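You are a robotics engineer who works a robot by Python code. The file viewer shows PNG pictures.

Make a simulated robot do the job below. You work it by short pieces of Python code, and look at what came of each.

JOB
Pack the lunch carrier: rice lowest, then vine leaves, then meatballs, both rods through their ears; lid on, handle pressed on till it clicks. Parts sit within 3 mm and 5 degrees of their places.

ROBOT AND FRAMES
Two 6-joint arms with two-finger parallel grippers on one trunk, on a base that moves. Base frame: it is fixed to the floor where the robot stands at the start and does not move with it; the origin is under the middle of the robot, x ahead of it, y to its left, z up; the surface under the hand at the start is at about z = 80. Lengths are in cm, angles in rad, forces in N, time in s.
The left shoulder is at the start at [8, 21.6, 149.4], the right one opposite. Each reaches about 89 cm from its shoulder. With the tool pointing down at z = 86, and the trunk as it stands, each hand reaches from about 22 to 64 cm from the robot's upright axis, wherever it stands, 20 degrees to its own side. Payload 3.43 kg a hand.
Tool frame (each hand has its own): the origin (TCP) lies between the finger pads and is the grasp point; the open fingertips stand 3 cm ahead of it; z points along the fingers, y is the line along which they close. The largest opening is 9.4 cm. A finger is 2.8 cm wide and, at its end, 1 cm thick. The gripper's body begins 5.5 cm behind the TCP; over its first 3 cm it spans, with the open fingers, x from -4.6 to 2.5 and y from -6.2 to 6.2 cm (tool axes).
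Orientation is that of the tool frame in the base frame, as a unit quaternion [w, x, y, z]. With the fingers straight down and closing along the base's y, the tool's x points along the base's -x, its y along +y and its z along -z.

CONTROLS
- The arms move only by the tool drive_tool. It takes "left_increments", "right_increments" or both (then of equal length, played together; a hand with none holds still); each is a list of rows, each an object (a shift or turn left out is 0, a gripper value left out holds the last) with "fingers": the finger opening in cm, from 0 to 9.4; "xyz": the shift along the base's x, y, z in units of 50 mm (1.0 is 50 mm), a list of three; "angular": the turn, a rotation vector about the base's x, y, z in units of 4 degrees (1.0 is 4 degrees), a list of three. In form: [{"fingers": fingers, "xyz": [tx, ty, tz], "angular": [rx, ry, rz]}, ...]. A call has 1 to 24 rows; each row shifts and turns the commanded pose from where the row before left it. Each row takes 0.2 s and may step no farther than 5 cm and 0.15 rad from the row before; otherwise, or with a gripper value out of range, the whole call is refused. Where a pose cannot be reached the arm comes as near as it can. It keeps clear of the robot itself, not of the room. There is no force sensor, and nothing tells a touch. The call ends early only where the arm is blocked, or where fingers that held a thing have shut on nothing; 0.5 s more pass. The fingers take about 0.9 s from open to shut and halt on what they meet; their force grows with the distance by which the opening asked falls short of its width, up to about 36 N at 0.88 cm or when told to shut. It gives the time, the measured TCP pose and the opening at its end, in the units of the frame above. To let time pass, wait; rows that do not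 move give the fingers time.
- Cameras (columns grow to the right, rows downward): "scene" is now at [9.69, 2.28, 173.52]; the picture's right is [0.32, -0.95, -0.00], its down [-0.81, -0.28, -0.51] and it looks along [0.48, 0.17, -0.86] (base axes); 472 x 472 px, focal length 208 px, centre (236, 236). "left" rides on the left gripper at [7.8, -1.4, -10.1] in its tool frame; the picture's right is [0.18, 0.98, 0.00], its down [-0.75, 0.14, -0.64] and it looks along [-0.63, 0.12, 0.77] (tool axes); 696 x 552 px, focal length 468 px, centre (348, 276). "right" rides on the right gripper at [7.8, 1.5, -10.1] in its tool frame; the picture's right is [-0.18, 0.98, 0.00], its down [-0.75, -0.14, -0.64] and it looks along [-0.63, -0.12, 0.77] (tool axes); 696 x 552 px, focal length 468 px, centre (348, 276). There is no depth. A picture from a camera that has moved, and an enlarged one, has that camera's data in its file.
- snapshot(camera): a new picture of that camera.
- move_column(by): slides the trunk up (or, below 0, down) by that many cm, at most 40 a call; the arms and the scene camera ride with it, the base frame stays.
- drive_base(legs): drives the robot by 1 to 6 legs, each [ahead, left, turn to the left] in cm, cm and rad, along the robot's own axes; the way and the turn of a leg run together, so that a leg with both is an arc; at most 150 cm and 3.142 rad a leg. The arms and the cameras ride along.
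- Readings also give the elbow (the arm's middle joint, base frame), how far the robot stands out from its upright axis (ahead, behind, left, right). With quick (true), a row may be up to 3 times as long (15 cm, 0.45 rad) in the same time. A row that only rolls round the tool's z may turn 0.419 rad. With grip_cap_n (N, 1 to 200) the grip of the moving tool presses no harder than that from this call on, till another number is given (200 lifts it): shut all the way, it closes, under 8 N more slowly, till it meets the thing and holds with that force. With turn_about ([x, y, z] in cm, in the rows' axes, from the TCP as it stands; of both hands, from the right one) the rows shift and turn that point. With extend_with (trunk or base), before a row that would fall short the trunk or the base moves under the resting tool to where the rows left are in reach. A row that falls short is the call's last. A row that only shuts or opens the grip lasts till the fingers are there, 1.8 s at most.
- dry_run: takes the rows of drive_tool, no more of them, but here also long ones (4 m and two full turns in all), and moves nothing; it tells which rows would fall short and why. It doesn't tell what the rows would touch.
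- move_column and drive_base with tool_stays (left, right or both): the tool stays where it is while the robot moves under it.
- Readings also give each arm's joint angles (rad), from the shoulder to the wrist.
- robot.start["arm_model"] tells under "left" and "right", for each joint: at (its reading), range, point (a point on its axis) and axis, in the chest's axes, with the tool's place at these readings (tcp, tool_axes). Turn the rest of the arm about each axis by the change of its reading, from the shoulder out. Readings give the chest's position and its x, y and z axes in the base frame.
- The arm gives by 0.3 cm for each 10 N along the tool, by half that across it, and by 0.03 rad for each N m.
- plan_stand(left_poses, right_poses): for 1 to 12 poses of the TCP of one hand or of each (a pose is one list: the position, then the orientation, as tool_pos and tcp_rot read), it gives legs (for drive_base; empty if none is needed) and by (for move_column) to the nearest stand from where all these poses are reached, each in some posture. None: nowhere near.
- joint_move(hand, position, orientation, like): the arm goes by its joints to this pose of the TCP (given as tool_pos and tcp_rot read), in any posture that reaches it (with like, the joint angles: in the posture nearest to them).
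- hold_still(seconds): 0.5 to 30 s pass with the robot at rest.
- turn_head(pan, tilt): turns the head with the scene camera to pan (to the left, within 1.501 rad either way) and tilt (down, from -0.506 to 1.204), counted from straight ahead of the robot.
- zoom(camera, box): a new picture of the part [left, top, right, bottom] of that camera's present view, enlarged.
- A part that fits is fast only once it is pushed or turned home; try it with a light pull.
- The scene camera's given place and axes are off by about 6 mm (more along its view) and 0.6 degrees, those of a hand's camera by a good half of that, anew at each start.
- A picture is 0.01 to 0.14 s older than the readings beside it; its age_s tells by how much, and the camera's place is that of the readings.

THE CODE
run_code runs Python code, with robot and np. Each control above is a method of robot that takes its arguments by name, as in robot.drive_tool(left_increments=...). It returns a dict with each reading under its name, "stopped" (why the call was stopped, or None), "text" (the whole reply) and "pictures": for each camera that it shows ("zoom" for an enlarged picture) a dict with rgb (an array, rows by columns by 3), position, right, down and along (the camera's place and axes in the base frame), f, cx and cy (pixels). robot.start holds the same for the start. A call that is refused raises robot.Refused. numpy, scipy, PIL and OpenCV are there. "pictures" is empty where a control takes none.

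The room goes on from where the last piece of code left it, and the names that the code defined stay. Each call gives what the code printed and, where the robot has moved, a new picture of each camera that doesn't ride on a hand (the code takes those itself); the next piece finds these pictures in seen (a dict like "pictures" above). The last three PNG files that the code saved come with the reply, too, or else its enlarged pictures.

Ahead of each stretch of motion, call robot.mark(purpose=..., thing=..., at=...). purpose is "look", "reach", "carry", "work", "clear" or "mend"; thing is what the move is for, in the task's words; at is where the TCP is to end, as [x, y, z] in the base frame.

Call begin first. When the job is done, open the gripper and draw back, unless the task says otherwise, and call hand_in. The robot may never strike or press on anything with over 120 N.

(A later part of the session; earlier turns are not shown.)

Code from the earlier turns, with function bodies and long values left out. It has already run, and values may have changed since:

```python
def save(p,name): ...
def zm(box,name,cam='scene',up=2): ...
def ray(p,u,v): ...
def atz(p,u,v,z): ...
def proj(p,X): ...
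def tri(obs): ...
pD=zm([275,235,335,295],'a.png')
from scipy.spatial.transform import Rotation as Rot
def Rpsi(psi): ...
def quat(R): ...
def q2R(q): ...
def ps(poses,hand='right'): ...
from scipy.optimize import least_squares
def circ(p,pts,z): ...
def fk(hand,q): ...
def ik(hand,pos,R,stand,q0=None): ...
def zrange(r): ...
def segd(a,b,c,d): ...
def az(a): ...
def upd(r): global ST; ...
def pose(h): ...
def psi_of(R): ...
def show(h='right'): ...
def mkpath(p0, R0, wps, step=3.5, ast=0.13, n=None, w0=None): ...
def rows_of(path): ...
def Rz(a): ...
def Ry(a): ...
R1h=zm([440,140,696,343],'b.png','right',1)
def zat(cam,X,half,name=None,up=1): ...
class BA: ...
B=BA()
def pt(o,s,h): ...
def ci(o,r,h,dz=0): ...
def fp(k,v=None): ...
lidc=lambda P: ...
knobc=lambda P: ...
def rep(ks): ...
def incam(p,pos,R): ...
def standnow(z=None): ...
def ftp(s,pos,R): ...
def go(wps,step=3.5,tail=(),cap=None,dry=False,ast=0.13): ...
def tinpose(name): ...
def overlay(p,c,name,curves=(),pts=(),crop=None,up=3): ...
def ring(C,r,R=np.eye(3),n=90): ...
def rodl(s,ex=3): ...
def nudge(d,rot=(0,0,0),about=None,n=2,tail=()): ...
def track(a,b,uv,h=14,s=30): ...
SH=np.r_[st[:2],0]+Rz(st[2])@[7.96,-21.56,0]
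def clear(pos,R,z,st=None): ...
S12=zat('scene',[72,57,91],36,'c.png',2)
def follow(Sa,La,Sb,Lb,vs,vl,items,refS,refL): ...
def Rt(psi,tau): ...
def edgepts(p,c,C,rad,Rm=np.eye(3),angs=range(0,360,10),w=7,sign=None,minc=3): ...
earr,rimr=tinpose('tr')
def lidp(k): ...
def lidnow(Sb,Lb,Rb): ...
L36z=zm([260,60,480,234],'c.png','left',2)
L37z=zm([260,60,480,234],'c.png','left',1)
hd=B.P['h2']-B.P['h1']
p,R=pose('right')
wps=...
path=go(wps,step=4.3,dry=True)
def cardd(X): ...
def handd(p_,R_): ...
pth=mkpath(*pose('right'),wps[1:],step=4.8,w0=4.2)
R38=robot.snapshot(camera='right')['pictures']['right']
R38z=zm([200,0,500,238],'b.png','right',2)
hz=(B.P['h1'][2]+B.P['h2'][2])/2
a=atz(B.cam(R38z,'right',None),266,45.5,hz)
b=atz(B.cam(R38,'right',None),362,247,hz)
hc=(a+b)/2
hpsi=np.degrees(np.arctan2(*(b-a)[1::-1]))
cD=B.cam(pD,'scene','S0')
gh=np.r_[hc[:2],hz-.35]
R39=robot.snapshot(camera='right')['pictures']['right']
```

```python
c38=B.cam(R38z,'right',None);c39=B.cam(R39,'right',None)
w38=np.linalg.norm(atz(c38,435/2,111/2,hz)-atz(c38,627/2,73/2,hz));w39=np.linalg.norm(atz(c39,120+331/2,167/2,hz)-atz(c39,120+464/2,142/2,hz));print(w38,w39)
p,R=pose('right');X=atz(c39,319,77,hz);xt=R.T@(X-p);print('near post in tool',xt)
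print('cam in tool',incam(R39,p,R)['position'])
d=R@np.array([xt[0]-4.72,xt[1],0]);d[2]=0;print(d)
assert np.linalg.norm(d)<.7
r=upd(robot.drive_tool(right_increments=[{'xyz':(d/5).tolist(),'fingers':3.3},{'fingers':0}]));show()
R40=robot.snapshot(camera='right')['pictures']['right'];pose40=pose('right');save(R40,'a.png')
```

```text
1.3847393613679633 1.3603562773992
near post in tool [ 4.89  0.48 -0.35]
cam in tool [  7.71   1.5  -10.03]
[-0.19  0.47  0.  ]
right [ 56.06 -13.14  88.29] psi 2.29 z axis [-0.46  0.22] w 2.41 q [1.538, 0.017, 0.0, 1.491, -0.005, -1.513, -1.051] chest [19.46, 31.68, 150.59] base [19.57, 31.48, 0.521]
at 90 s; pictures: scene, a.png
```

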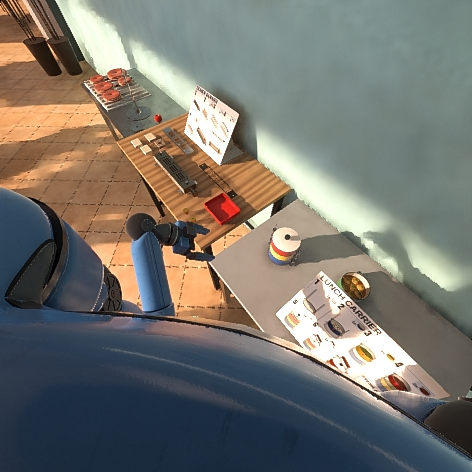

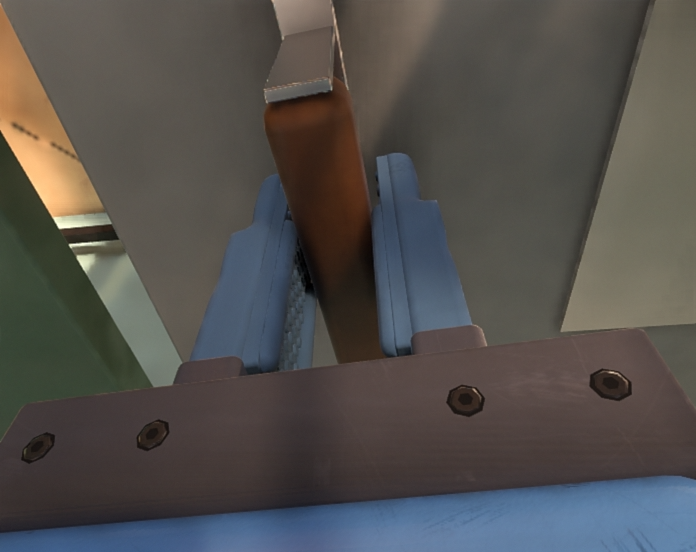

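```python
fr=B.P['frame'].copy();Gh=np.r_[fr[:2]+[.1,0],107.0]
robot.mark(purpose='carry',thing='handle',at=[Gh[0],Gh[1],104.7])
p,R=pose('right')
w1=[(p+[0,0,3],Rpsi(2.2)),([59,-15,97],Rpsi(3))]
w2=[(SH+46*az(-48)+[0,0,101.5],Rpsi(10)),(SH+51*az(-30)+[0,0,104],Rpsi(22)),(SH+52.5*az(0)+[0,0,107],Rpsi(46)),(SH+53.3*az(30)+[0,0,108.7],Rpsi(73)),(Gh+[1.2,-1.2,1.6],Rpsi(86.5)),(Gh,Rpsi(fr[2]))]
pth=mkpath(p,R,w1+w2,step=4.4)
print(min(handd(a,b) for a,b,_ in pth),[clear(a,b,150.6) for a,b,_ in pth[6::4]])
r=go(w1,step=2.6)
Rq=robot.snapshot(camera='right')['pictures']['right'];t=track(R40,Rq,(300,85),h=22);print(t);assert np.linalg.norm(t[:2])<6
go(w2,step=4.6,dry=True)
r=go(w2,step=4.6)
R41=robot.snapshot(camera='right')['pictures']['right'];save(R41,'a.png');pose41=pose('right')
S41=zat('scene',[72,57,99],36,'b.png',2)
L41z=zm([255,110,475,284],'c.png','left',2)
```

```text
5.2 ['err 0.00 q4 1.50 q6 -1.84 q7 -1.00 forearm 10.2 elbow 17.6', 'err 0.00 q4 1.37 q6 -1.84 q7 -0.90 forearm 9.6 elbow 14.1', 'err 0.00 q4 1.37 q6 -1.88 q7 -0.83 forearm 9.6 elbow 13.4', 'err 0.00 q4 1.39 q6 -1.92 q7 -0.78 forearm 10.0 elbow 13.7', 'err 0.00 q4 1.36 q6 -1.92 q7 -0.75 forearm 11.6 elbow 15.3', 'err 0.00 q4 1.37 q6 -1.91 q7 -0.69 forearm 14.0 elbow 18.0']
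right [ 59.03 -14.97  96.9 ] psi 2.86 z axis [-0.11 -0.23] w 2.41 q [1.503, 0.087, 0.0, 1.681, -0.003, -1.765, -1.026] chest [19.48, 31.67, 150.59] base [19.57, 31.48, 0.521]
[-0.11 -0.02  0.99]
25 every row is in reach
right [ 72.43  57.08 106.71] psi 87.89 z axis [0.   0.16] w 2.41 q [-0.326, 0.536, 0.0, 1.342, 0.0, -1.874, -0.675] chest [19.49, 31.71, 150.59] base [19.57, 31.49, 0.521]
at 97 s; pictures: scene, a.png, b.png, c.png
```

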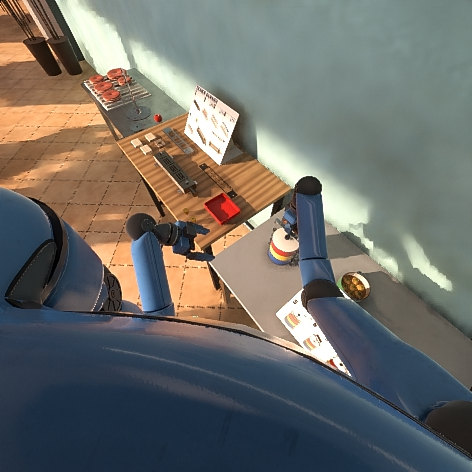

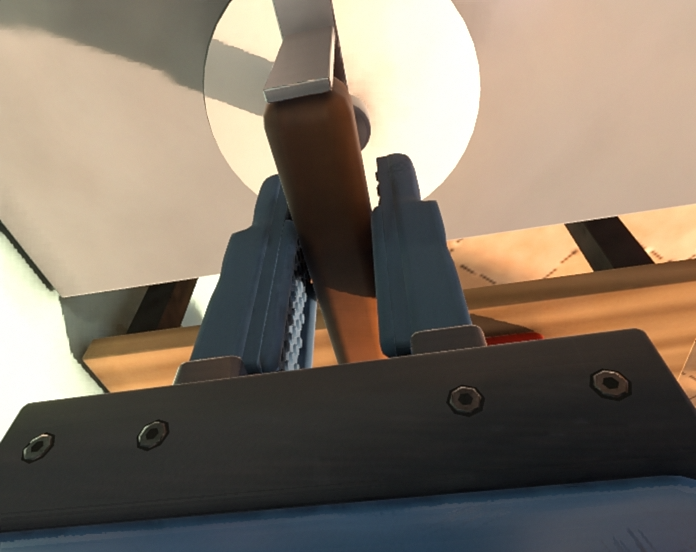

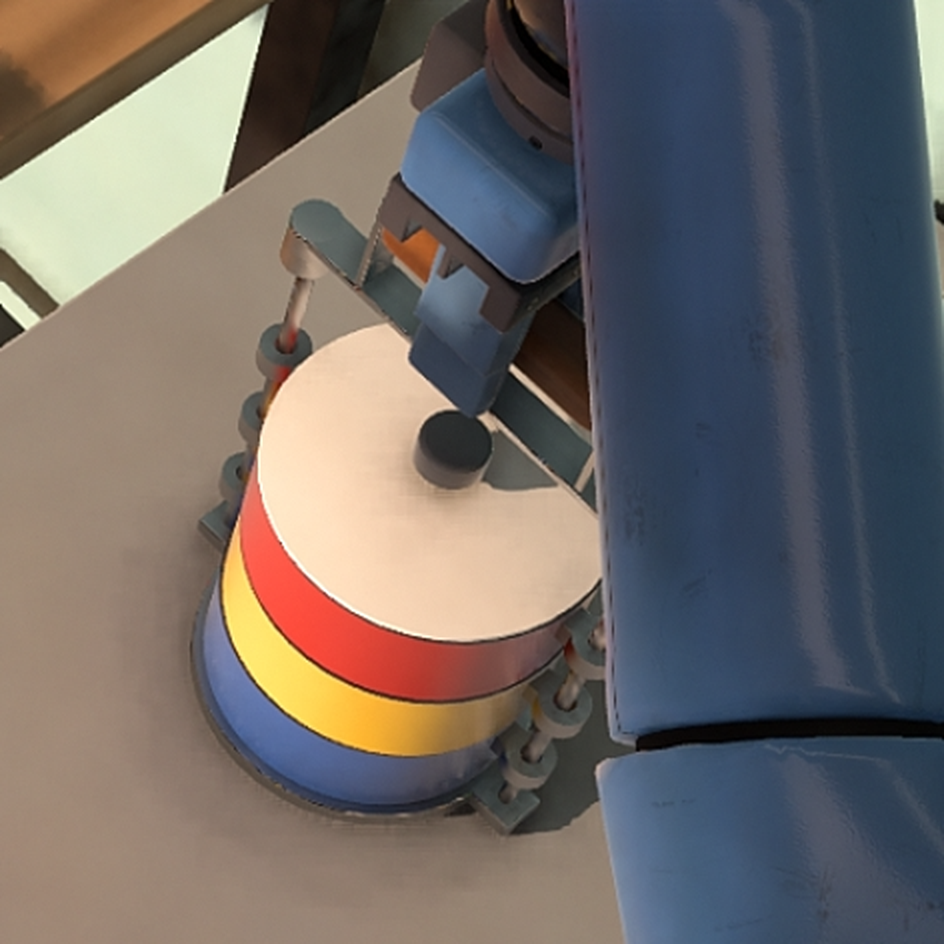

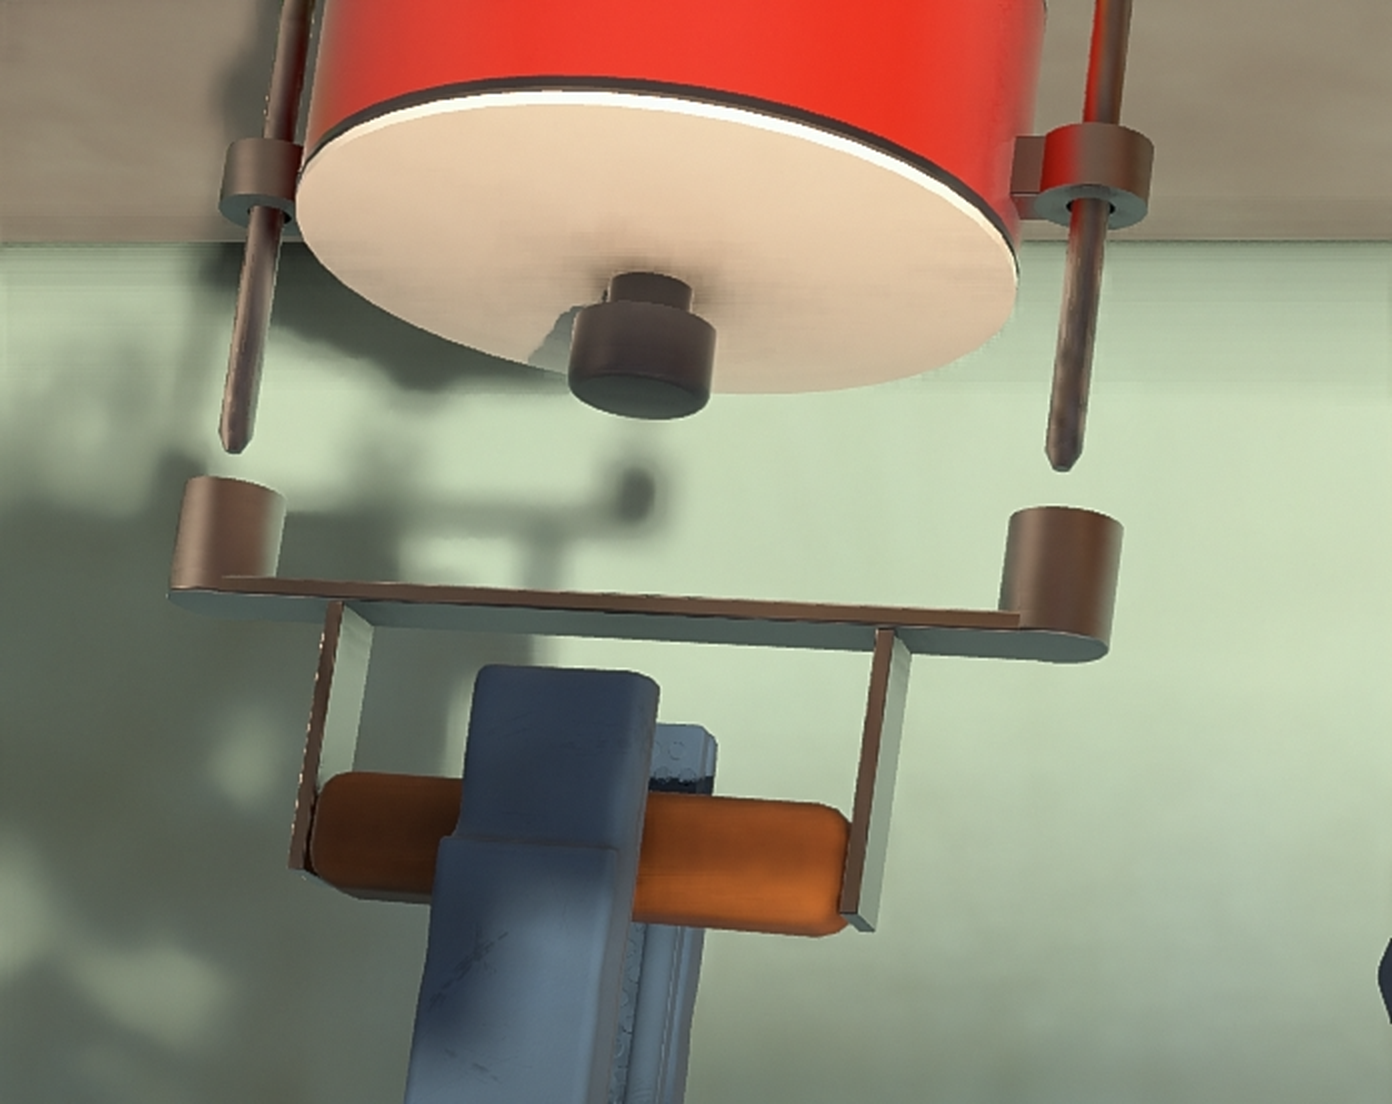

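```python
B.add('h41',[72.2,57.1,102.5,87.7,0,0],[5,5,5,10,5,5]);B.add('hd',[.87,1.9,4.72,.69,.14,4.75],[.1,.2,.1,.05,.05,.3])
def HT(P,k='h41'):
    v=P[k];return v[:3],Rot.from_rotvec(np.radians([v[4],v[5],0])).as_matrix()@Rz(v[3])
def sock(s,bot,k='h41'): return lambda P:(HT(P,k)[0]+HT(P,k)[1]@np.array([s*P['E'][0],0,-bot*P['hd'][1]]),P['hd'][0],HT(P,k)[1])
def post(s,o,y,top,k='h41'): return lambda P:HT(P,k)[0]+HT(P,k)[1]@np.array([s*(P['hd'][2]+o*P['hd'][4]),y*P['hd'][3],top*P['hd'][5]])
B.add('lf',[72.17,57.02,96.4,0,0],[1,1,1,.1,.1])
tt=track(S12,S41,(136,44),h=16,s=70);sh=tt[:2]*2;print(tt,track(S12,S41,(279,355),h=10,s=70))
B.ob(L41z,'left','L41',[('p',pt('frame',1,'hr'),(1063,469)),('p',pt('frame',-1,'hr'),(234,451)),('p',earr(1),(1091,206)),('p',earr(-1),(267,211)),('c',lidp('lf'),[(296,205),(1017,285),(770,394),(450,338),(580,104)]),
  ('c',sock(1,0),[(1110,645),(1070,663)]),('c',sock(1,1),[(1011,519),(1124,527),(1060,506)]),('c',sock(-1,0),[(168,597)]),('c',sock(-1,1),[(187,484),(285,499),(220,476)]),
  ('p',post(1,0,1,1),(849.5,912)),('p',post(1,1,-1,1),(875,931)),('p',post(1,0,1,0),(885.5,628)),('p',post(1,1,-1,0),(910,654)),('p',post(-1,0,1,1),(296,868)),('p',post(-1,0,1,0),(336,601)),('p',post(-1,-1,-1,0),(374,624))],2)
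B.ob(S41,'scene','S41',[('p',pt('frame',1,'hr'),np.array((357,169))+sh),('p',pt('frame',-1,'hr'),np.array((685,475))+sh),('p',pt('frame',-1,'hf'),np.array((560,690))+sh),('c',lidp('lf'),[(258,455),(468,641),(330,343),(320,584)]),
  ('c',sock(1,0),[(314,199),(290,220)]),('c',sock(1,1),[(280,255),(308,279)]),('p',post(1,0,1,0),(359,284)),('p',post(-1,0,1,0),(579,488))],2)
cR=B.cam(R41,'right',None)
B.ob(R41,'right','R41',[('c',lidp('lf'),[(204,90),(215,30),(225,165),(480,90),(468,30),(455,170)]),('p',post(-1,0,-1,1),(266,96.5)),('p',post(-1,0,1,1),(332,85)),('p',post(-1,1,-1,0),(283,37)),('p',post(-1,1,1,0),(333,26))],sig=1.5)
B.solve();rep(['h41','hd','lf','frame','hr','zt'])
for s_ in(1,-1): print(sock(s_,1)(B.P)[0]-pt('frame',s_,'hr')(B.P))
cur=[rodl(1),rodl(-1)]+[ring(*sock(s_,b_)(B.P),n=20) for s_ in(1,-1) for b_ in(0,1)];pp=[post(s_,0,y,t)(B.P) for s_ in(1,-1) for y in(1,-1) for t in(0,1)]
overlay(S41,B.cam(S41,'scene','S41'),'a.png',cur,pp,crop=(110,80,330,280),up=4)
overlay(L41z,B.cam(L41z,'left','L41'),'b.png',cur,pp,crop=(60,150,600,490),up=2)
```

```text
[-25.79  52.44   0.99] [-25.71  52.65   0.89]
cost 101.8 n 818 [('L0', 1.7), ('S2', 1.3), ('R2', 3.8), ('L0', 1.8), ('R2', 2.2), ('S0', 1.0), ('L2', 1.7), ('S2', 1.0), ('S2', 0.4), ('S2', 0.5), ('S0', 0.6), ('S0', 1.1), ('S0', 0.9), ('R1', 0.8), ('R1', 0.1), ('L1', 0.2), ('R2tool', 0.8), ('L2', 0.3), ('L7', 1.5), ('S7', 1.1), ('R7', 1.4), ('R12', 2.7), ('L17', 1.1), ('S17', 0.6), ('S12', 0.7), ('R17', 1.8), ('L25', 0.7), ('S25', 0.7), ('L28', 1.0), ('L25', 1.1), ('S25', 1.4), ('S28', 0.5), ('R31', 0.6), ('S34', 0.8), ('L34', 1.6), ('R34', 2.1), ('R38', 0.1), ('R38', 0.3), ('L41', 1.3), ('S41', 0.8), ('R41', 1.3)]
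h41 [72.25, 57.184, 102.626, 87.72, 0.4, -1.08] +- [0.07 0.05 0.09 0.31 0.16 0.4 ]
hd [0.89, 2.001, 4.704, 0.69, 0.114, 4.586] +- [0.02 0.04 0.02 0.02 0.02 0.03]
lf [72.274, 57.056, 96.415, 0.013, 0.0] +- [0.07 0.06 0.1  0.1  0.1 ]
frame [72.197, 57.051, 87.677] +- [0.05 0.04 0.12]
hr [17.399] +- [0.08]
zt [82.405] +- [0.12]
[0.09 0.15 0.88]
[0.1  0.15 0.77]
at 97 s; pictures: a.png, b.png
```

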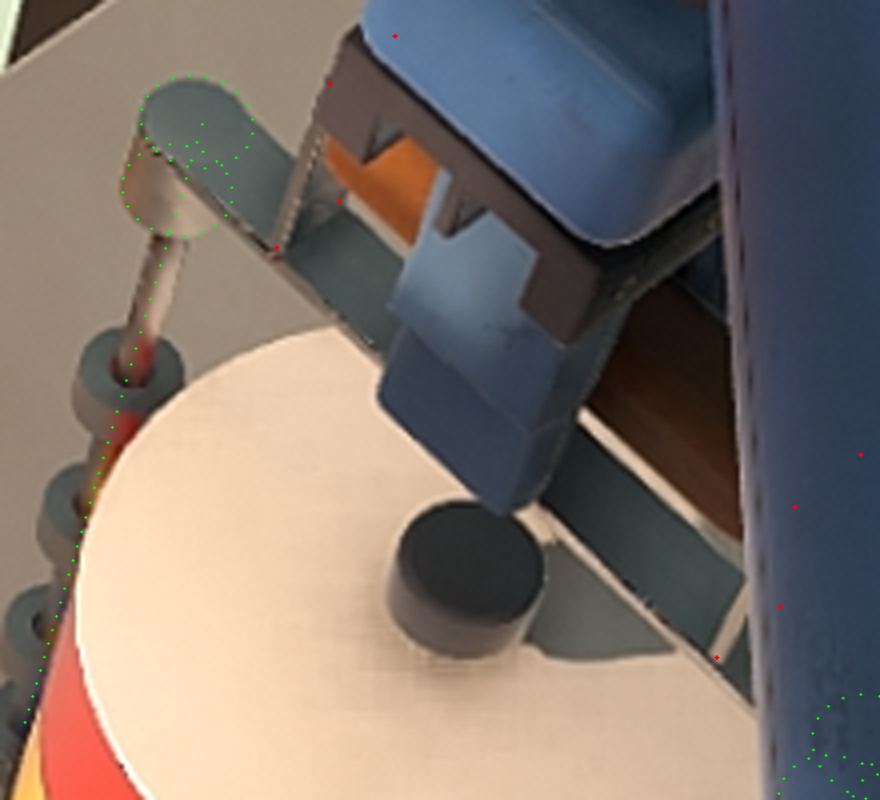

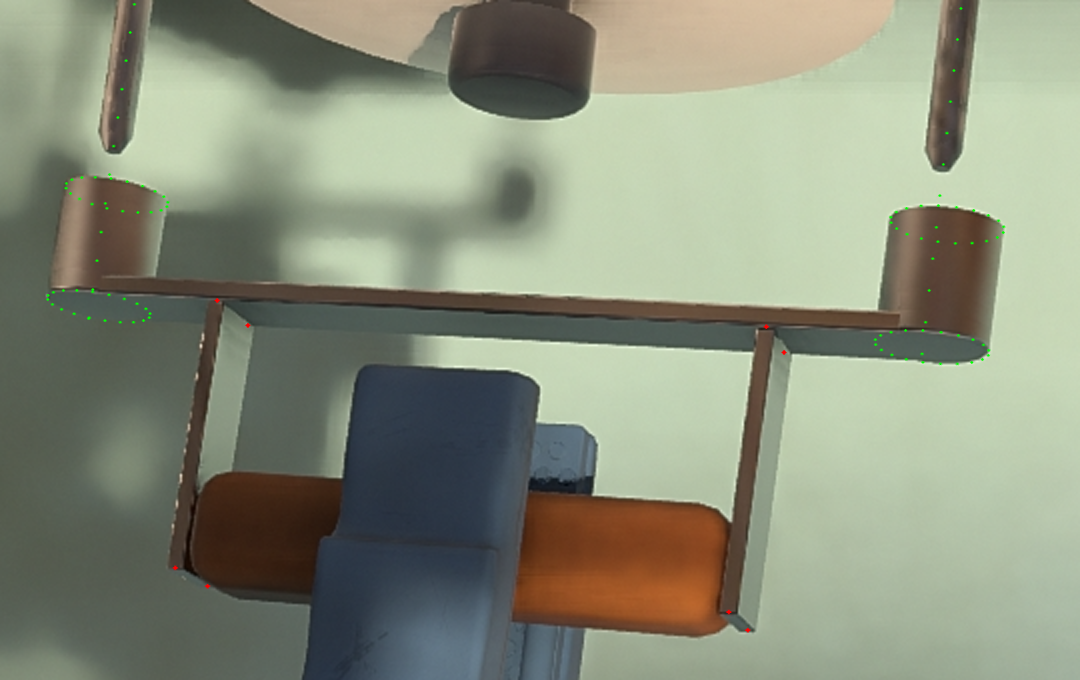

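```python
nudge([-.07,-.11,-.55],[-.2,0,0],about=B.P['h41'][:3]-[0,0,2])
def hpics():
    return zat('scene',[72,57,99],36,'b.png',2),zm([255,110,475,284],'c.png','left',2),robot.snapshot(camera='right')['pictures']['right']
S42,L42z,R42=hpics()
def hnow(Sb,Lb,s=40):
    cS=B.cam(S41,'scene','S41');cL=B.cam(L41z,'left','L41')
    rS=track(S41,Sb,(254,407),h=10)[:2];rL=track(L41z,Lb,(548,88),h=24)[:2]
    Xl=sock(1,0)(B.P)[0]-[0,0,.5];Xr=sock(-1,0)(B.P)[0]-[0,0,.5]
    dS=track(S41,Sb,(156,112),h=14,s=40);dL=track(L41z,Lb,(530,310),h=30,s=s);dLr=track(L41z,Lb,(110,285),h=28,s=s)
    f=lambda d:np.r_[proj(cS,Xl+d)-proj(cS,Xl)-(dS[:2]-rS),proj(cL,Xl+d)-proj(cL,Xl)-(dL[:2]-rL)]
    a=least_squares(f,np.zeros(3));g=lambda d:proj(cL,Xr+[d[0],a.x[1],d[1]])-proj(cL,Xr)-(dLr[:2]-rL);b=least_squares(g,np.zeros(2))
    print('left',sock(1,1)(B.P)[0]+a.x-pt('frame',1,'hr')(B.P),'right',sock(-1,1)(B.P)[0]+[b.x[0],a.x[1],b.x[1]]-pt('frame',-1,'hr')(B.P),a.fun,dS,dL,dLr,rS,rL)
hnow(S42,L42z)
```

```text
right [ 72.38  56.95 106.38] psi 87.57 z axis [-0.08  0.08] w 2.41 q [-0.325, 0.529, 0.0, 1.335, 0.0, -1.864, -0.679] chest [19.49, 31.7, 150.59] base [19.57, 31.48, 0.521]
left [ 0.13 -0.04  0.41] right [ 0.13 -0.04  0.29] [0.09 0.32 0.13 0.1 ] [1.1  5.03 0.95] [ -3.7  -14.35   0.98] [ -2.04 -13.14   0.94] [-0.1 -0.2] [ 0.28 -0.06]
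at 98 s; pictures: scene, b.png, c.png
```

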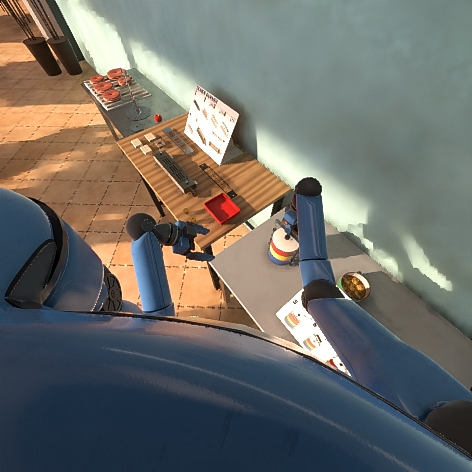

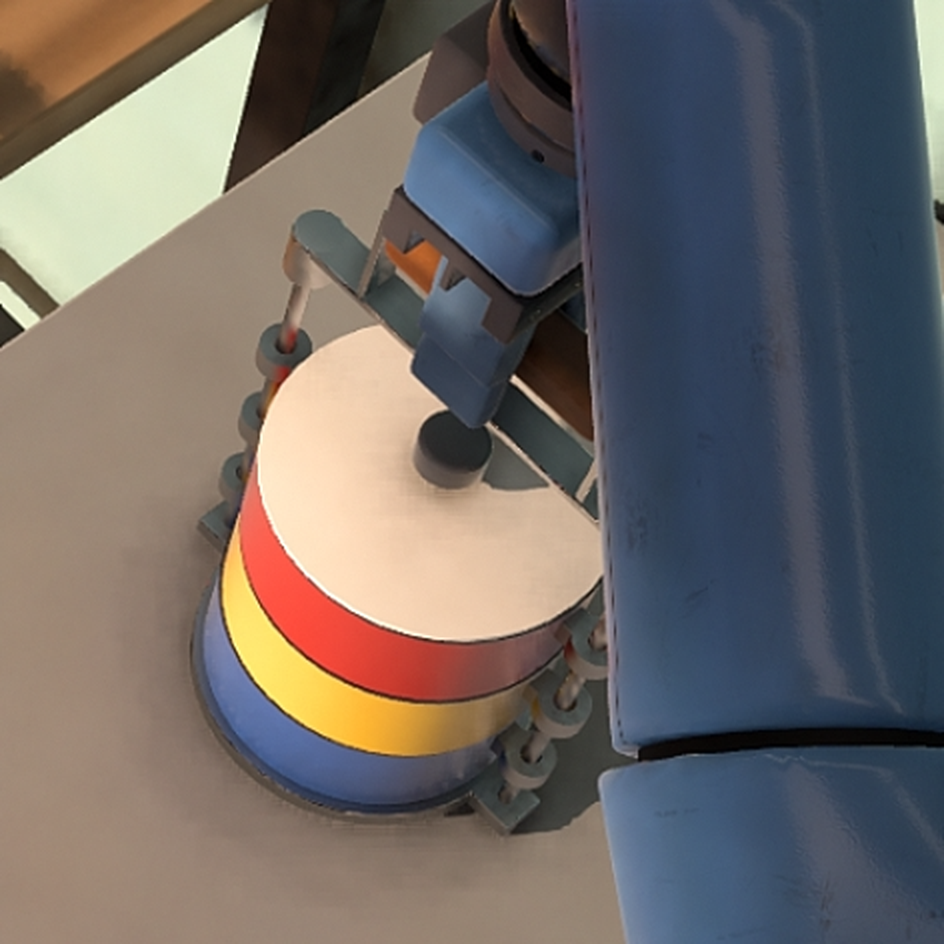

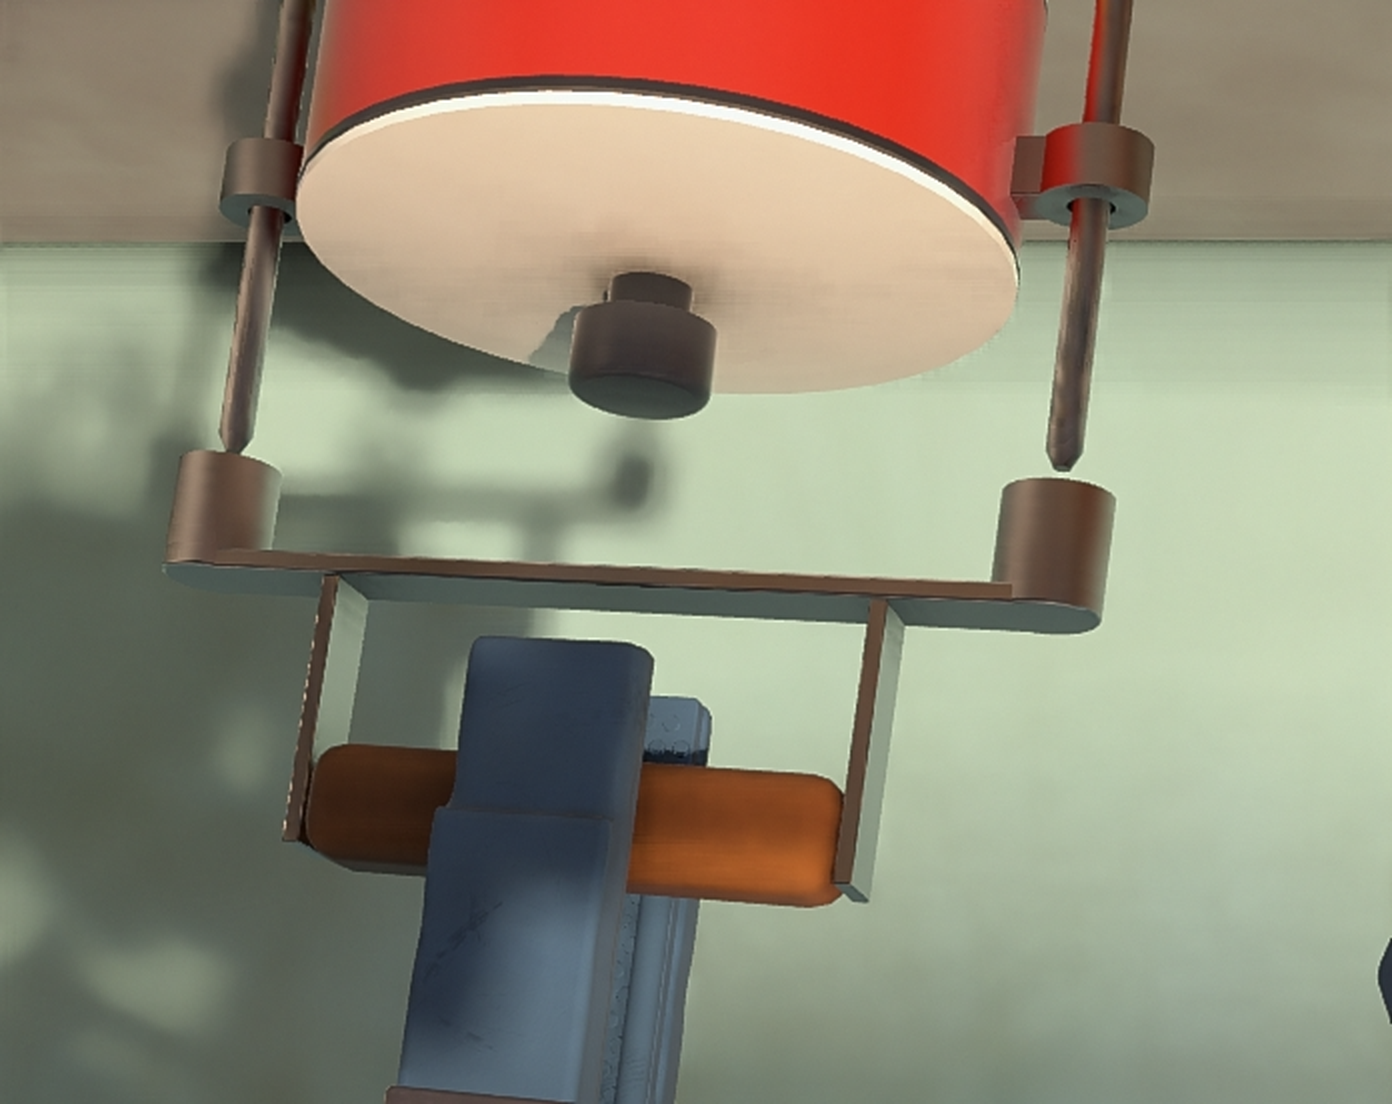

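```python
rows=[{'xyz':[-.1/5,.04/5,-.15/5]}]+[{'xyz':[0,0,-.27/5]}]*4
r=upd(robot.drive_tool(right_increments=rows));show()
S43,L43z,R43=hpics();hnow(S43,L43z,s=70);print(track(R41,R43,(300,85),h=22))
```

```text
right [ 72.25  57.   105.16] psi 87.73 z axis [0.08 0.08] w 2.41 q [-0.325, 0.524, 0.0, 1.309, 0.0, -1.831, -0.677] chest [19.49, 31.71, 150.59] base [19.57, 31.48, 0.521]
left [ 0.04 -0.04 -0.81] right [ 0.09 -0.04 -0.98] [-0.07 -0.27 -0.11 -0.08] [-3.   16.84  0.93] [  0.06 -52.54   0.97] [  2.51 -48.94   0.84] [-0.33 -0.38] [ 0.41 -0.06]
[-0.04 -0.01  1.  ]
at 99 s; pictures: scene, b.png, c.png
```

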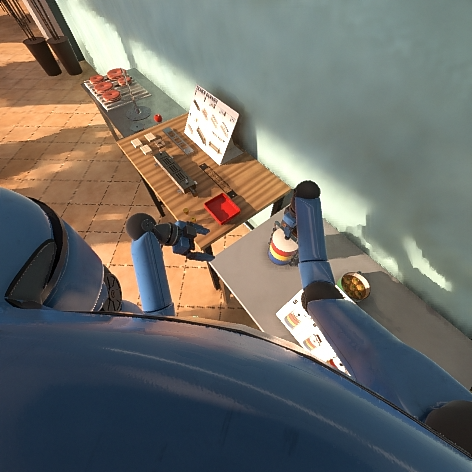

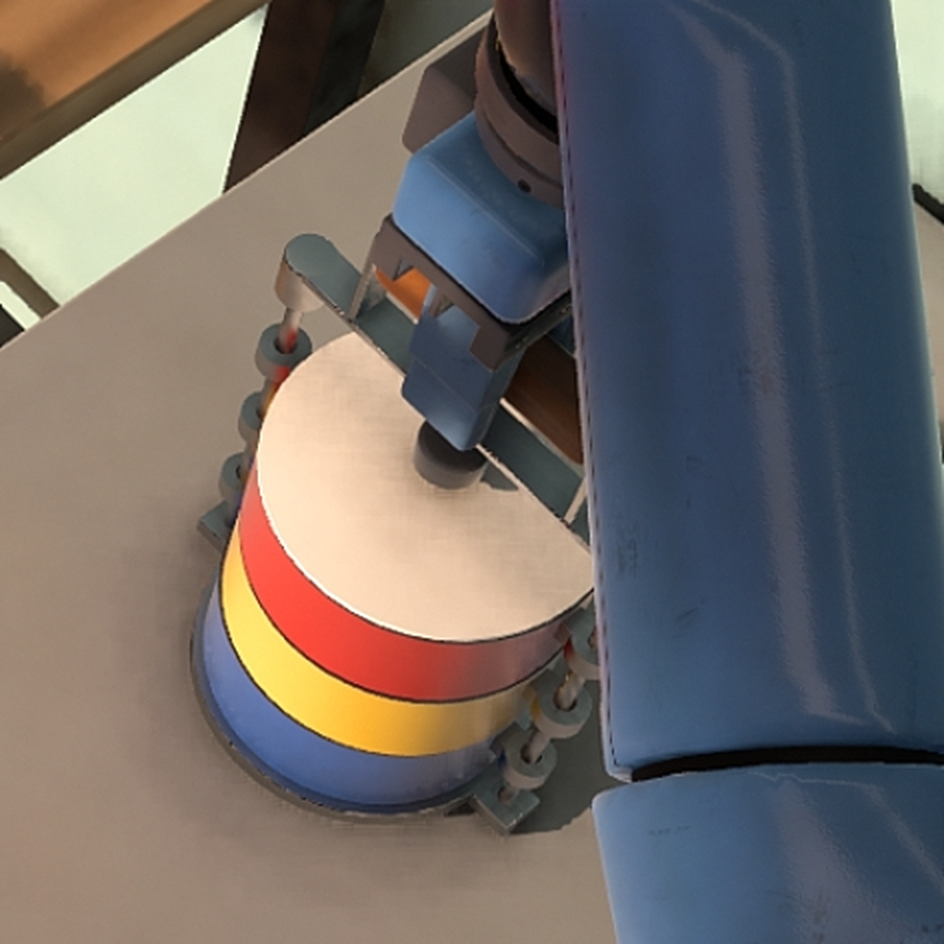

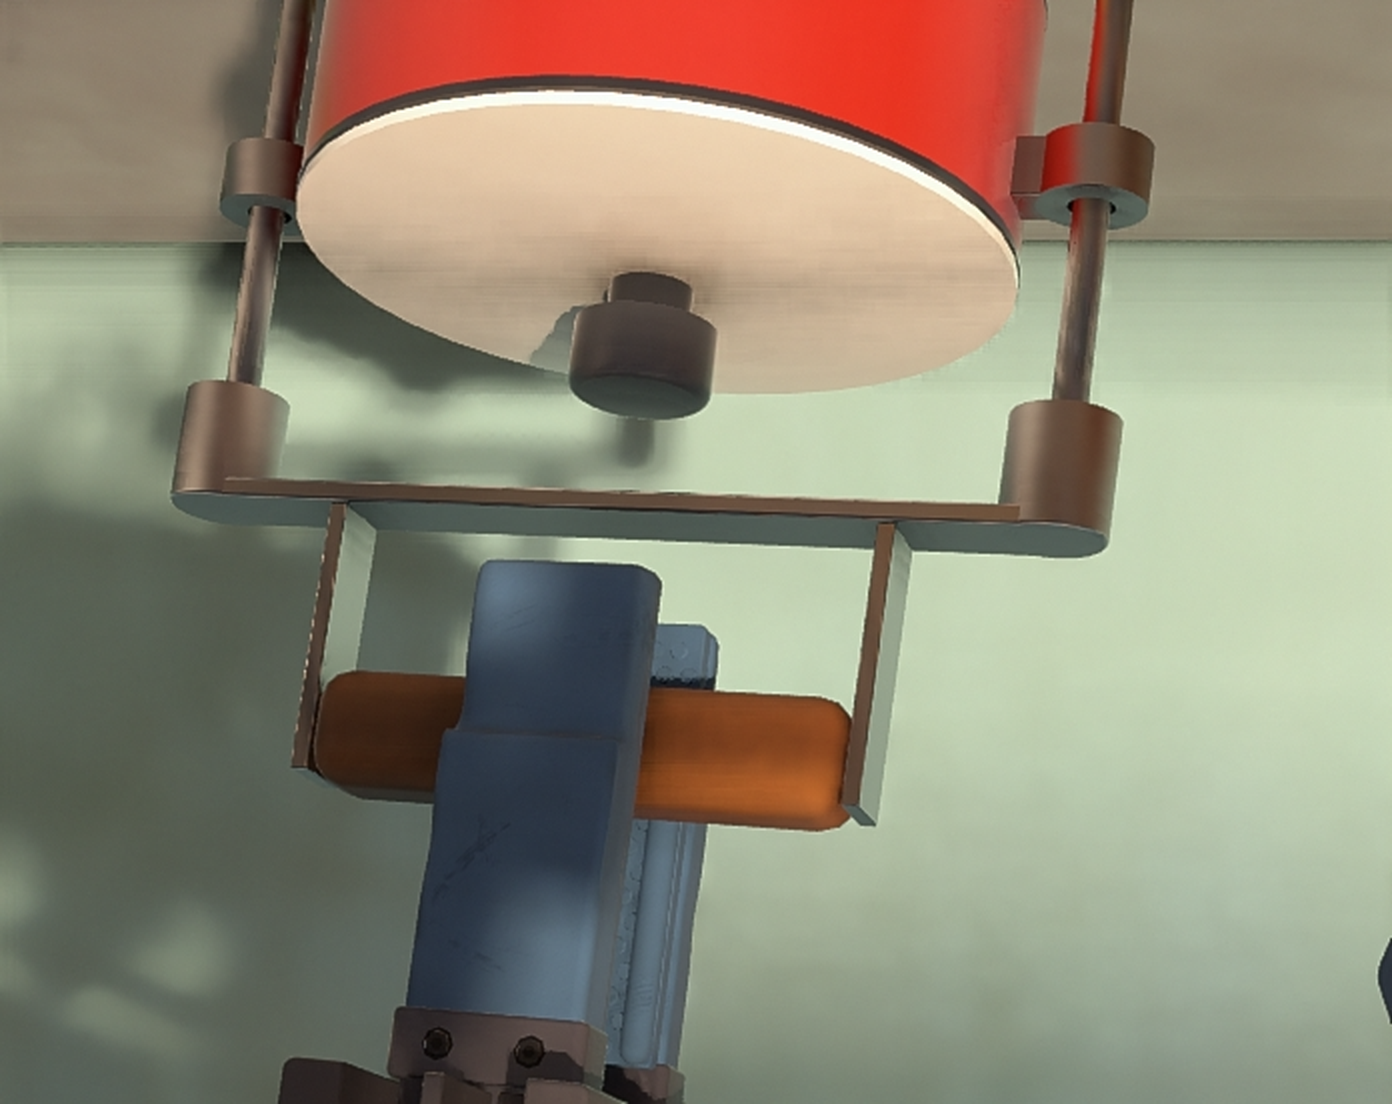

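```python
robot.mark(purpose='work',thing='handle',at=[72.25,57.0,104.4])
rows=[{'xyz':[-.03/5,.02/5,-.3/5]}]+[{'xyz':[0,0,-.26/5]}]*5
r=upd(robot.drive_tool(right_increments=rows));show()
S44,L44z,R44=hpics();hnow(S44,L44z,s=95);print(track(R41,R44,(300,85),h=22))
```

```text
right [ 72.3   57.1  104.69] psi 87.57 z axis [0.25 0.24] w 2.41 q [-0.325, 0.527, 0.0, 1.281, 0.0, -1.806, -0.677] chest [19.32, 31.57, 150.67] base [19.57, 31.48, 0.521]
left [ 0.06 -0.01 -1.38] right [ 0.2  -0.01 -1.44] [-0.11 -0.43 -0.17 -0.13] [-5.04 27.11  0.91] [  7.31 -70.94   0.97] [ 10.67 -62.01   0.66] [-0.87  5.42] [ 4.32 -1.25]
[-5.2   1.89  0.99]
at 101 s; pictures: scene, b.png, c.png
```

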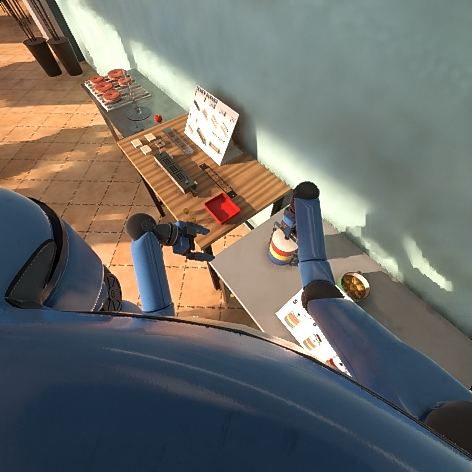

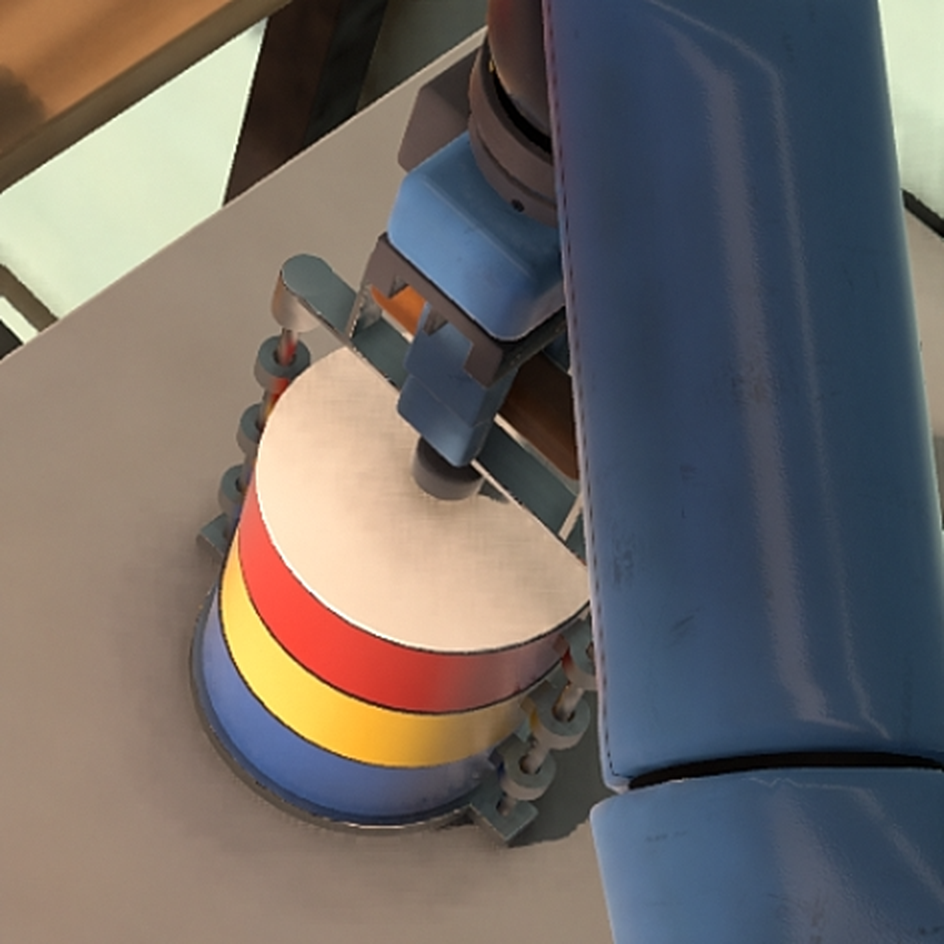

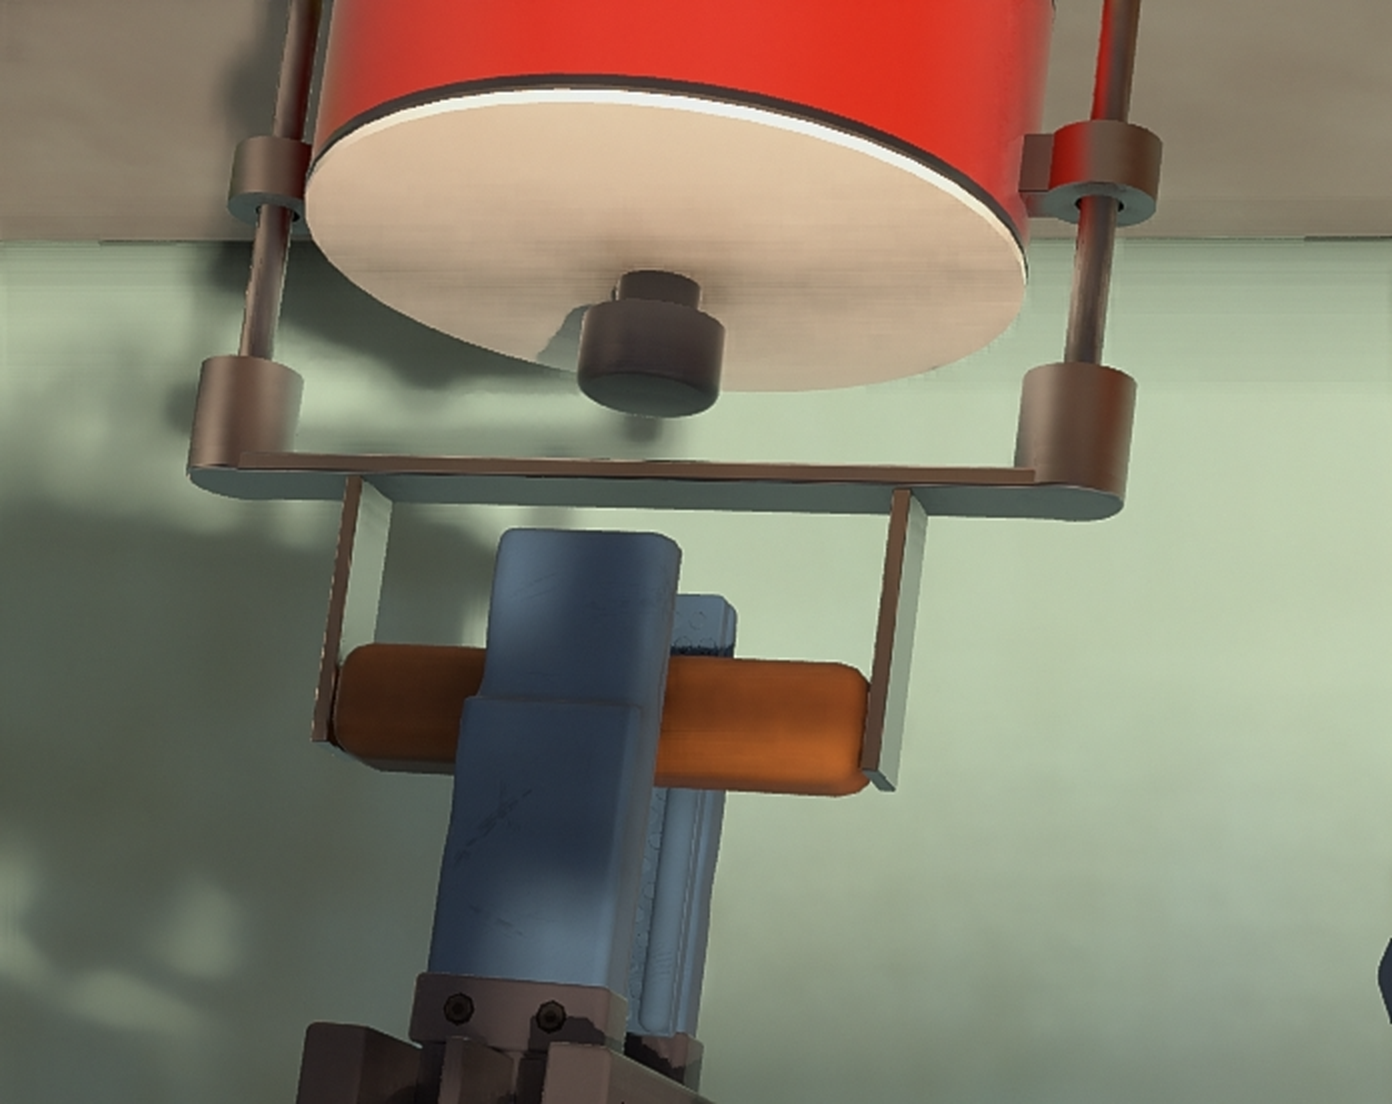

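```python
rows=[{'xyz':[0,0,d/5]} for d in(.4,.4,.3,.18,.14)]
r=upd(robot.drive_tool(right_increments=rows));show()
S45,L45z,R45=hpics();hnow(S45,L45z,s=95);print(track(R41,R45,(300,85),h=22))
for uv in((540,195),(125,190),(552,86),(135,88)): print(uv,track(L44z,L45z,uv,h=20))
```

```text
right [ 72.19  57.05 104.72] psi 87.57 z axis [0.25 0.24] w 2.41 q [-0.326, 0.517, 0.0, 1.307, -0.002, -1.817, -0.674] chest [19.8, 31.75, 150.59] base [19.57, 31.49, 0.521]
left [ 0.02 -0.   -1.34] right [ 0.03 -0.   -1.39] [-0.01 -0.03 -0.01 -0.01] [-5.79 22.39  0.91] [  0.01 -70.04   0.97] [  1.36 -61.98   0.7 ] [-1.12  1.18] [-2.66 -1.06]
[-4.46  1.99  0.99]
(540, 195) [-6.98  0.61  0.98]
(125, 190) [-8.64 -0.17  0.97]
(552, 86) [-7.    0.2   0.99]
(135, 88) [-8.67 -0.49  0.95]
at 102 s; pictures: scene, b.png, c.png
```

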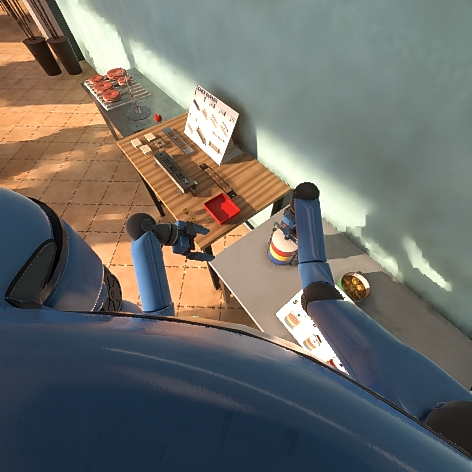

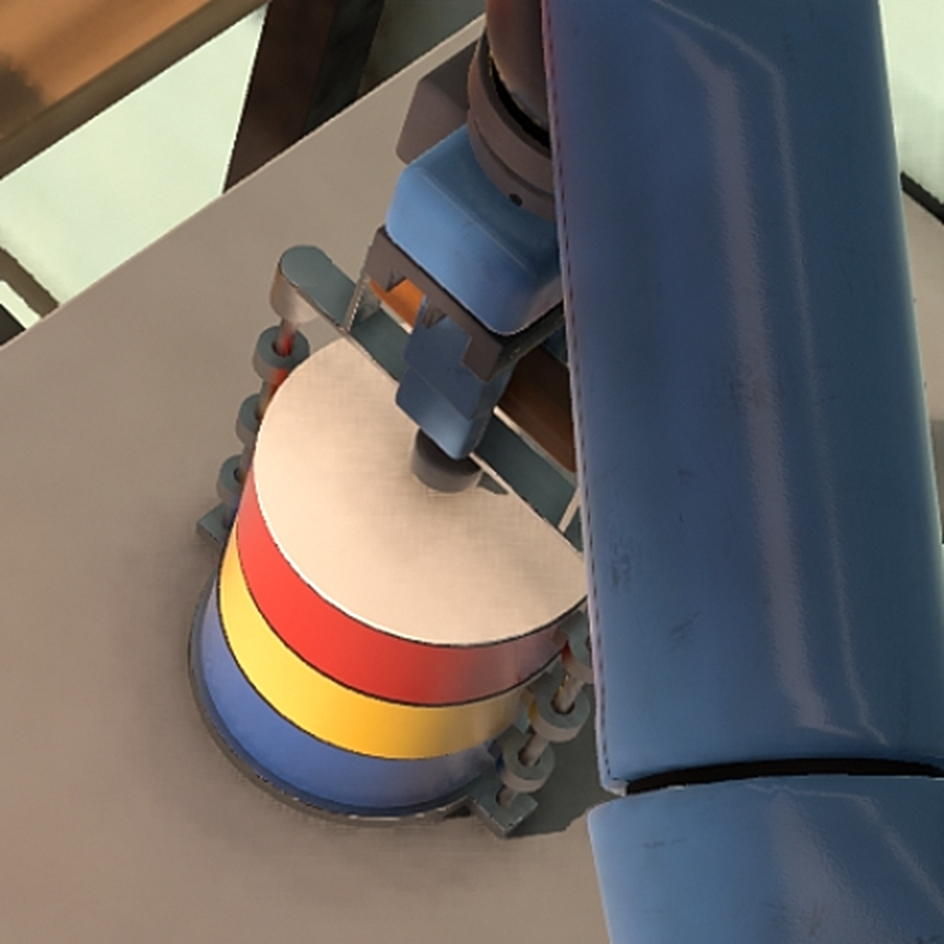

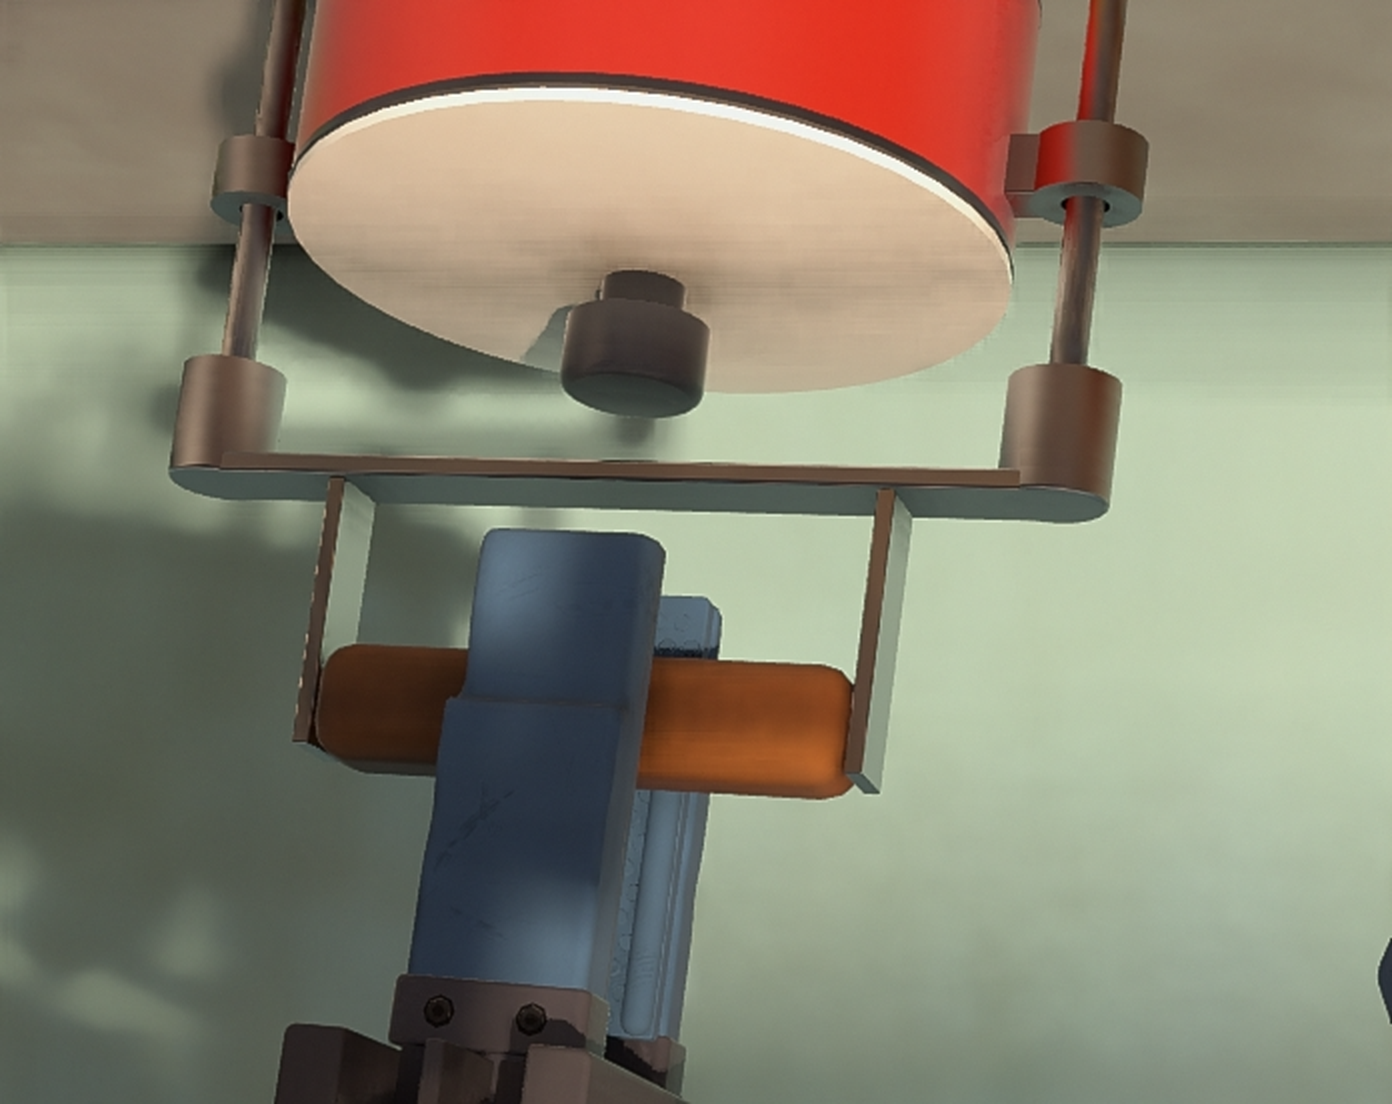

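```python
robot.mark(purpose='clear',thing='handle',at=[60,66,111])
r=upd(robot.drive_tool(right_increments=[{'xyz':[0,0,-.3/5]},{'fingers':5.5}]));show()
p,R=pose('right')
wps=[(p+[0,.3,5.3],None),([67.5,62.5,111.5],None),([60,66,111],None)]
go(wps,step=3,dry=True)
r=go(wps,step=3)
S46=zat('scene',[72,57,94],36,'a.png',2)
L46=zm([210,0,530,254],'b.png','left',2)
```

```text
right [ 72.11  57.04 104.8 ] psi 87.57 z axis [0.25 0.24] w 5.48 q [-0.328, 0.517, 0.0, 1.304, 0.0, -1.815, -0.674] chest [19.58, 31.77, 150.61] base [19.57, 31.48, 0.521]
9 every row is in reach
right [ 59.88  65.89 110.9 ] psi 87.57 z axis [0.25 0.24] w 5.48 q [-0.609, 0.579, 0.0, 1.393, -0.002, -1.969, -0.393] chest [19.55, 31.76, 150.61] base [19.57, 31.48, 0.521]
at 105 s; pictures: scene, a.png, b.png
```

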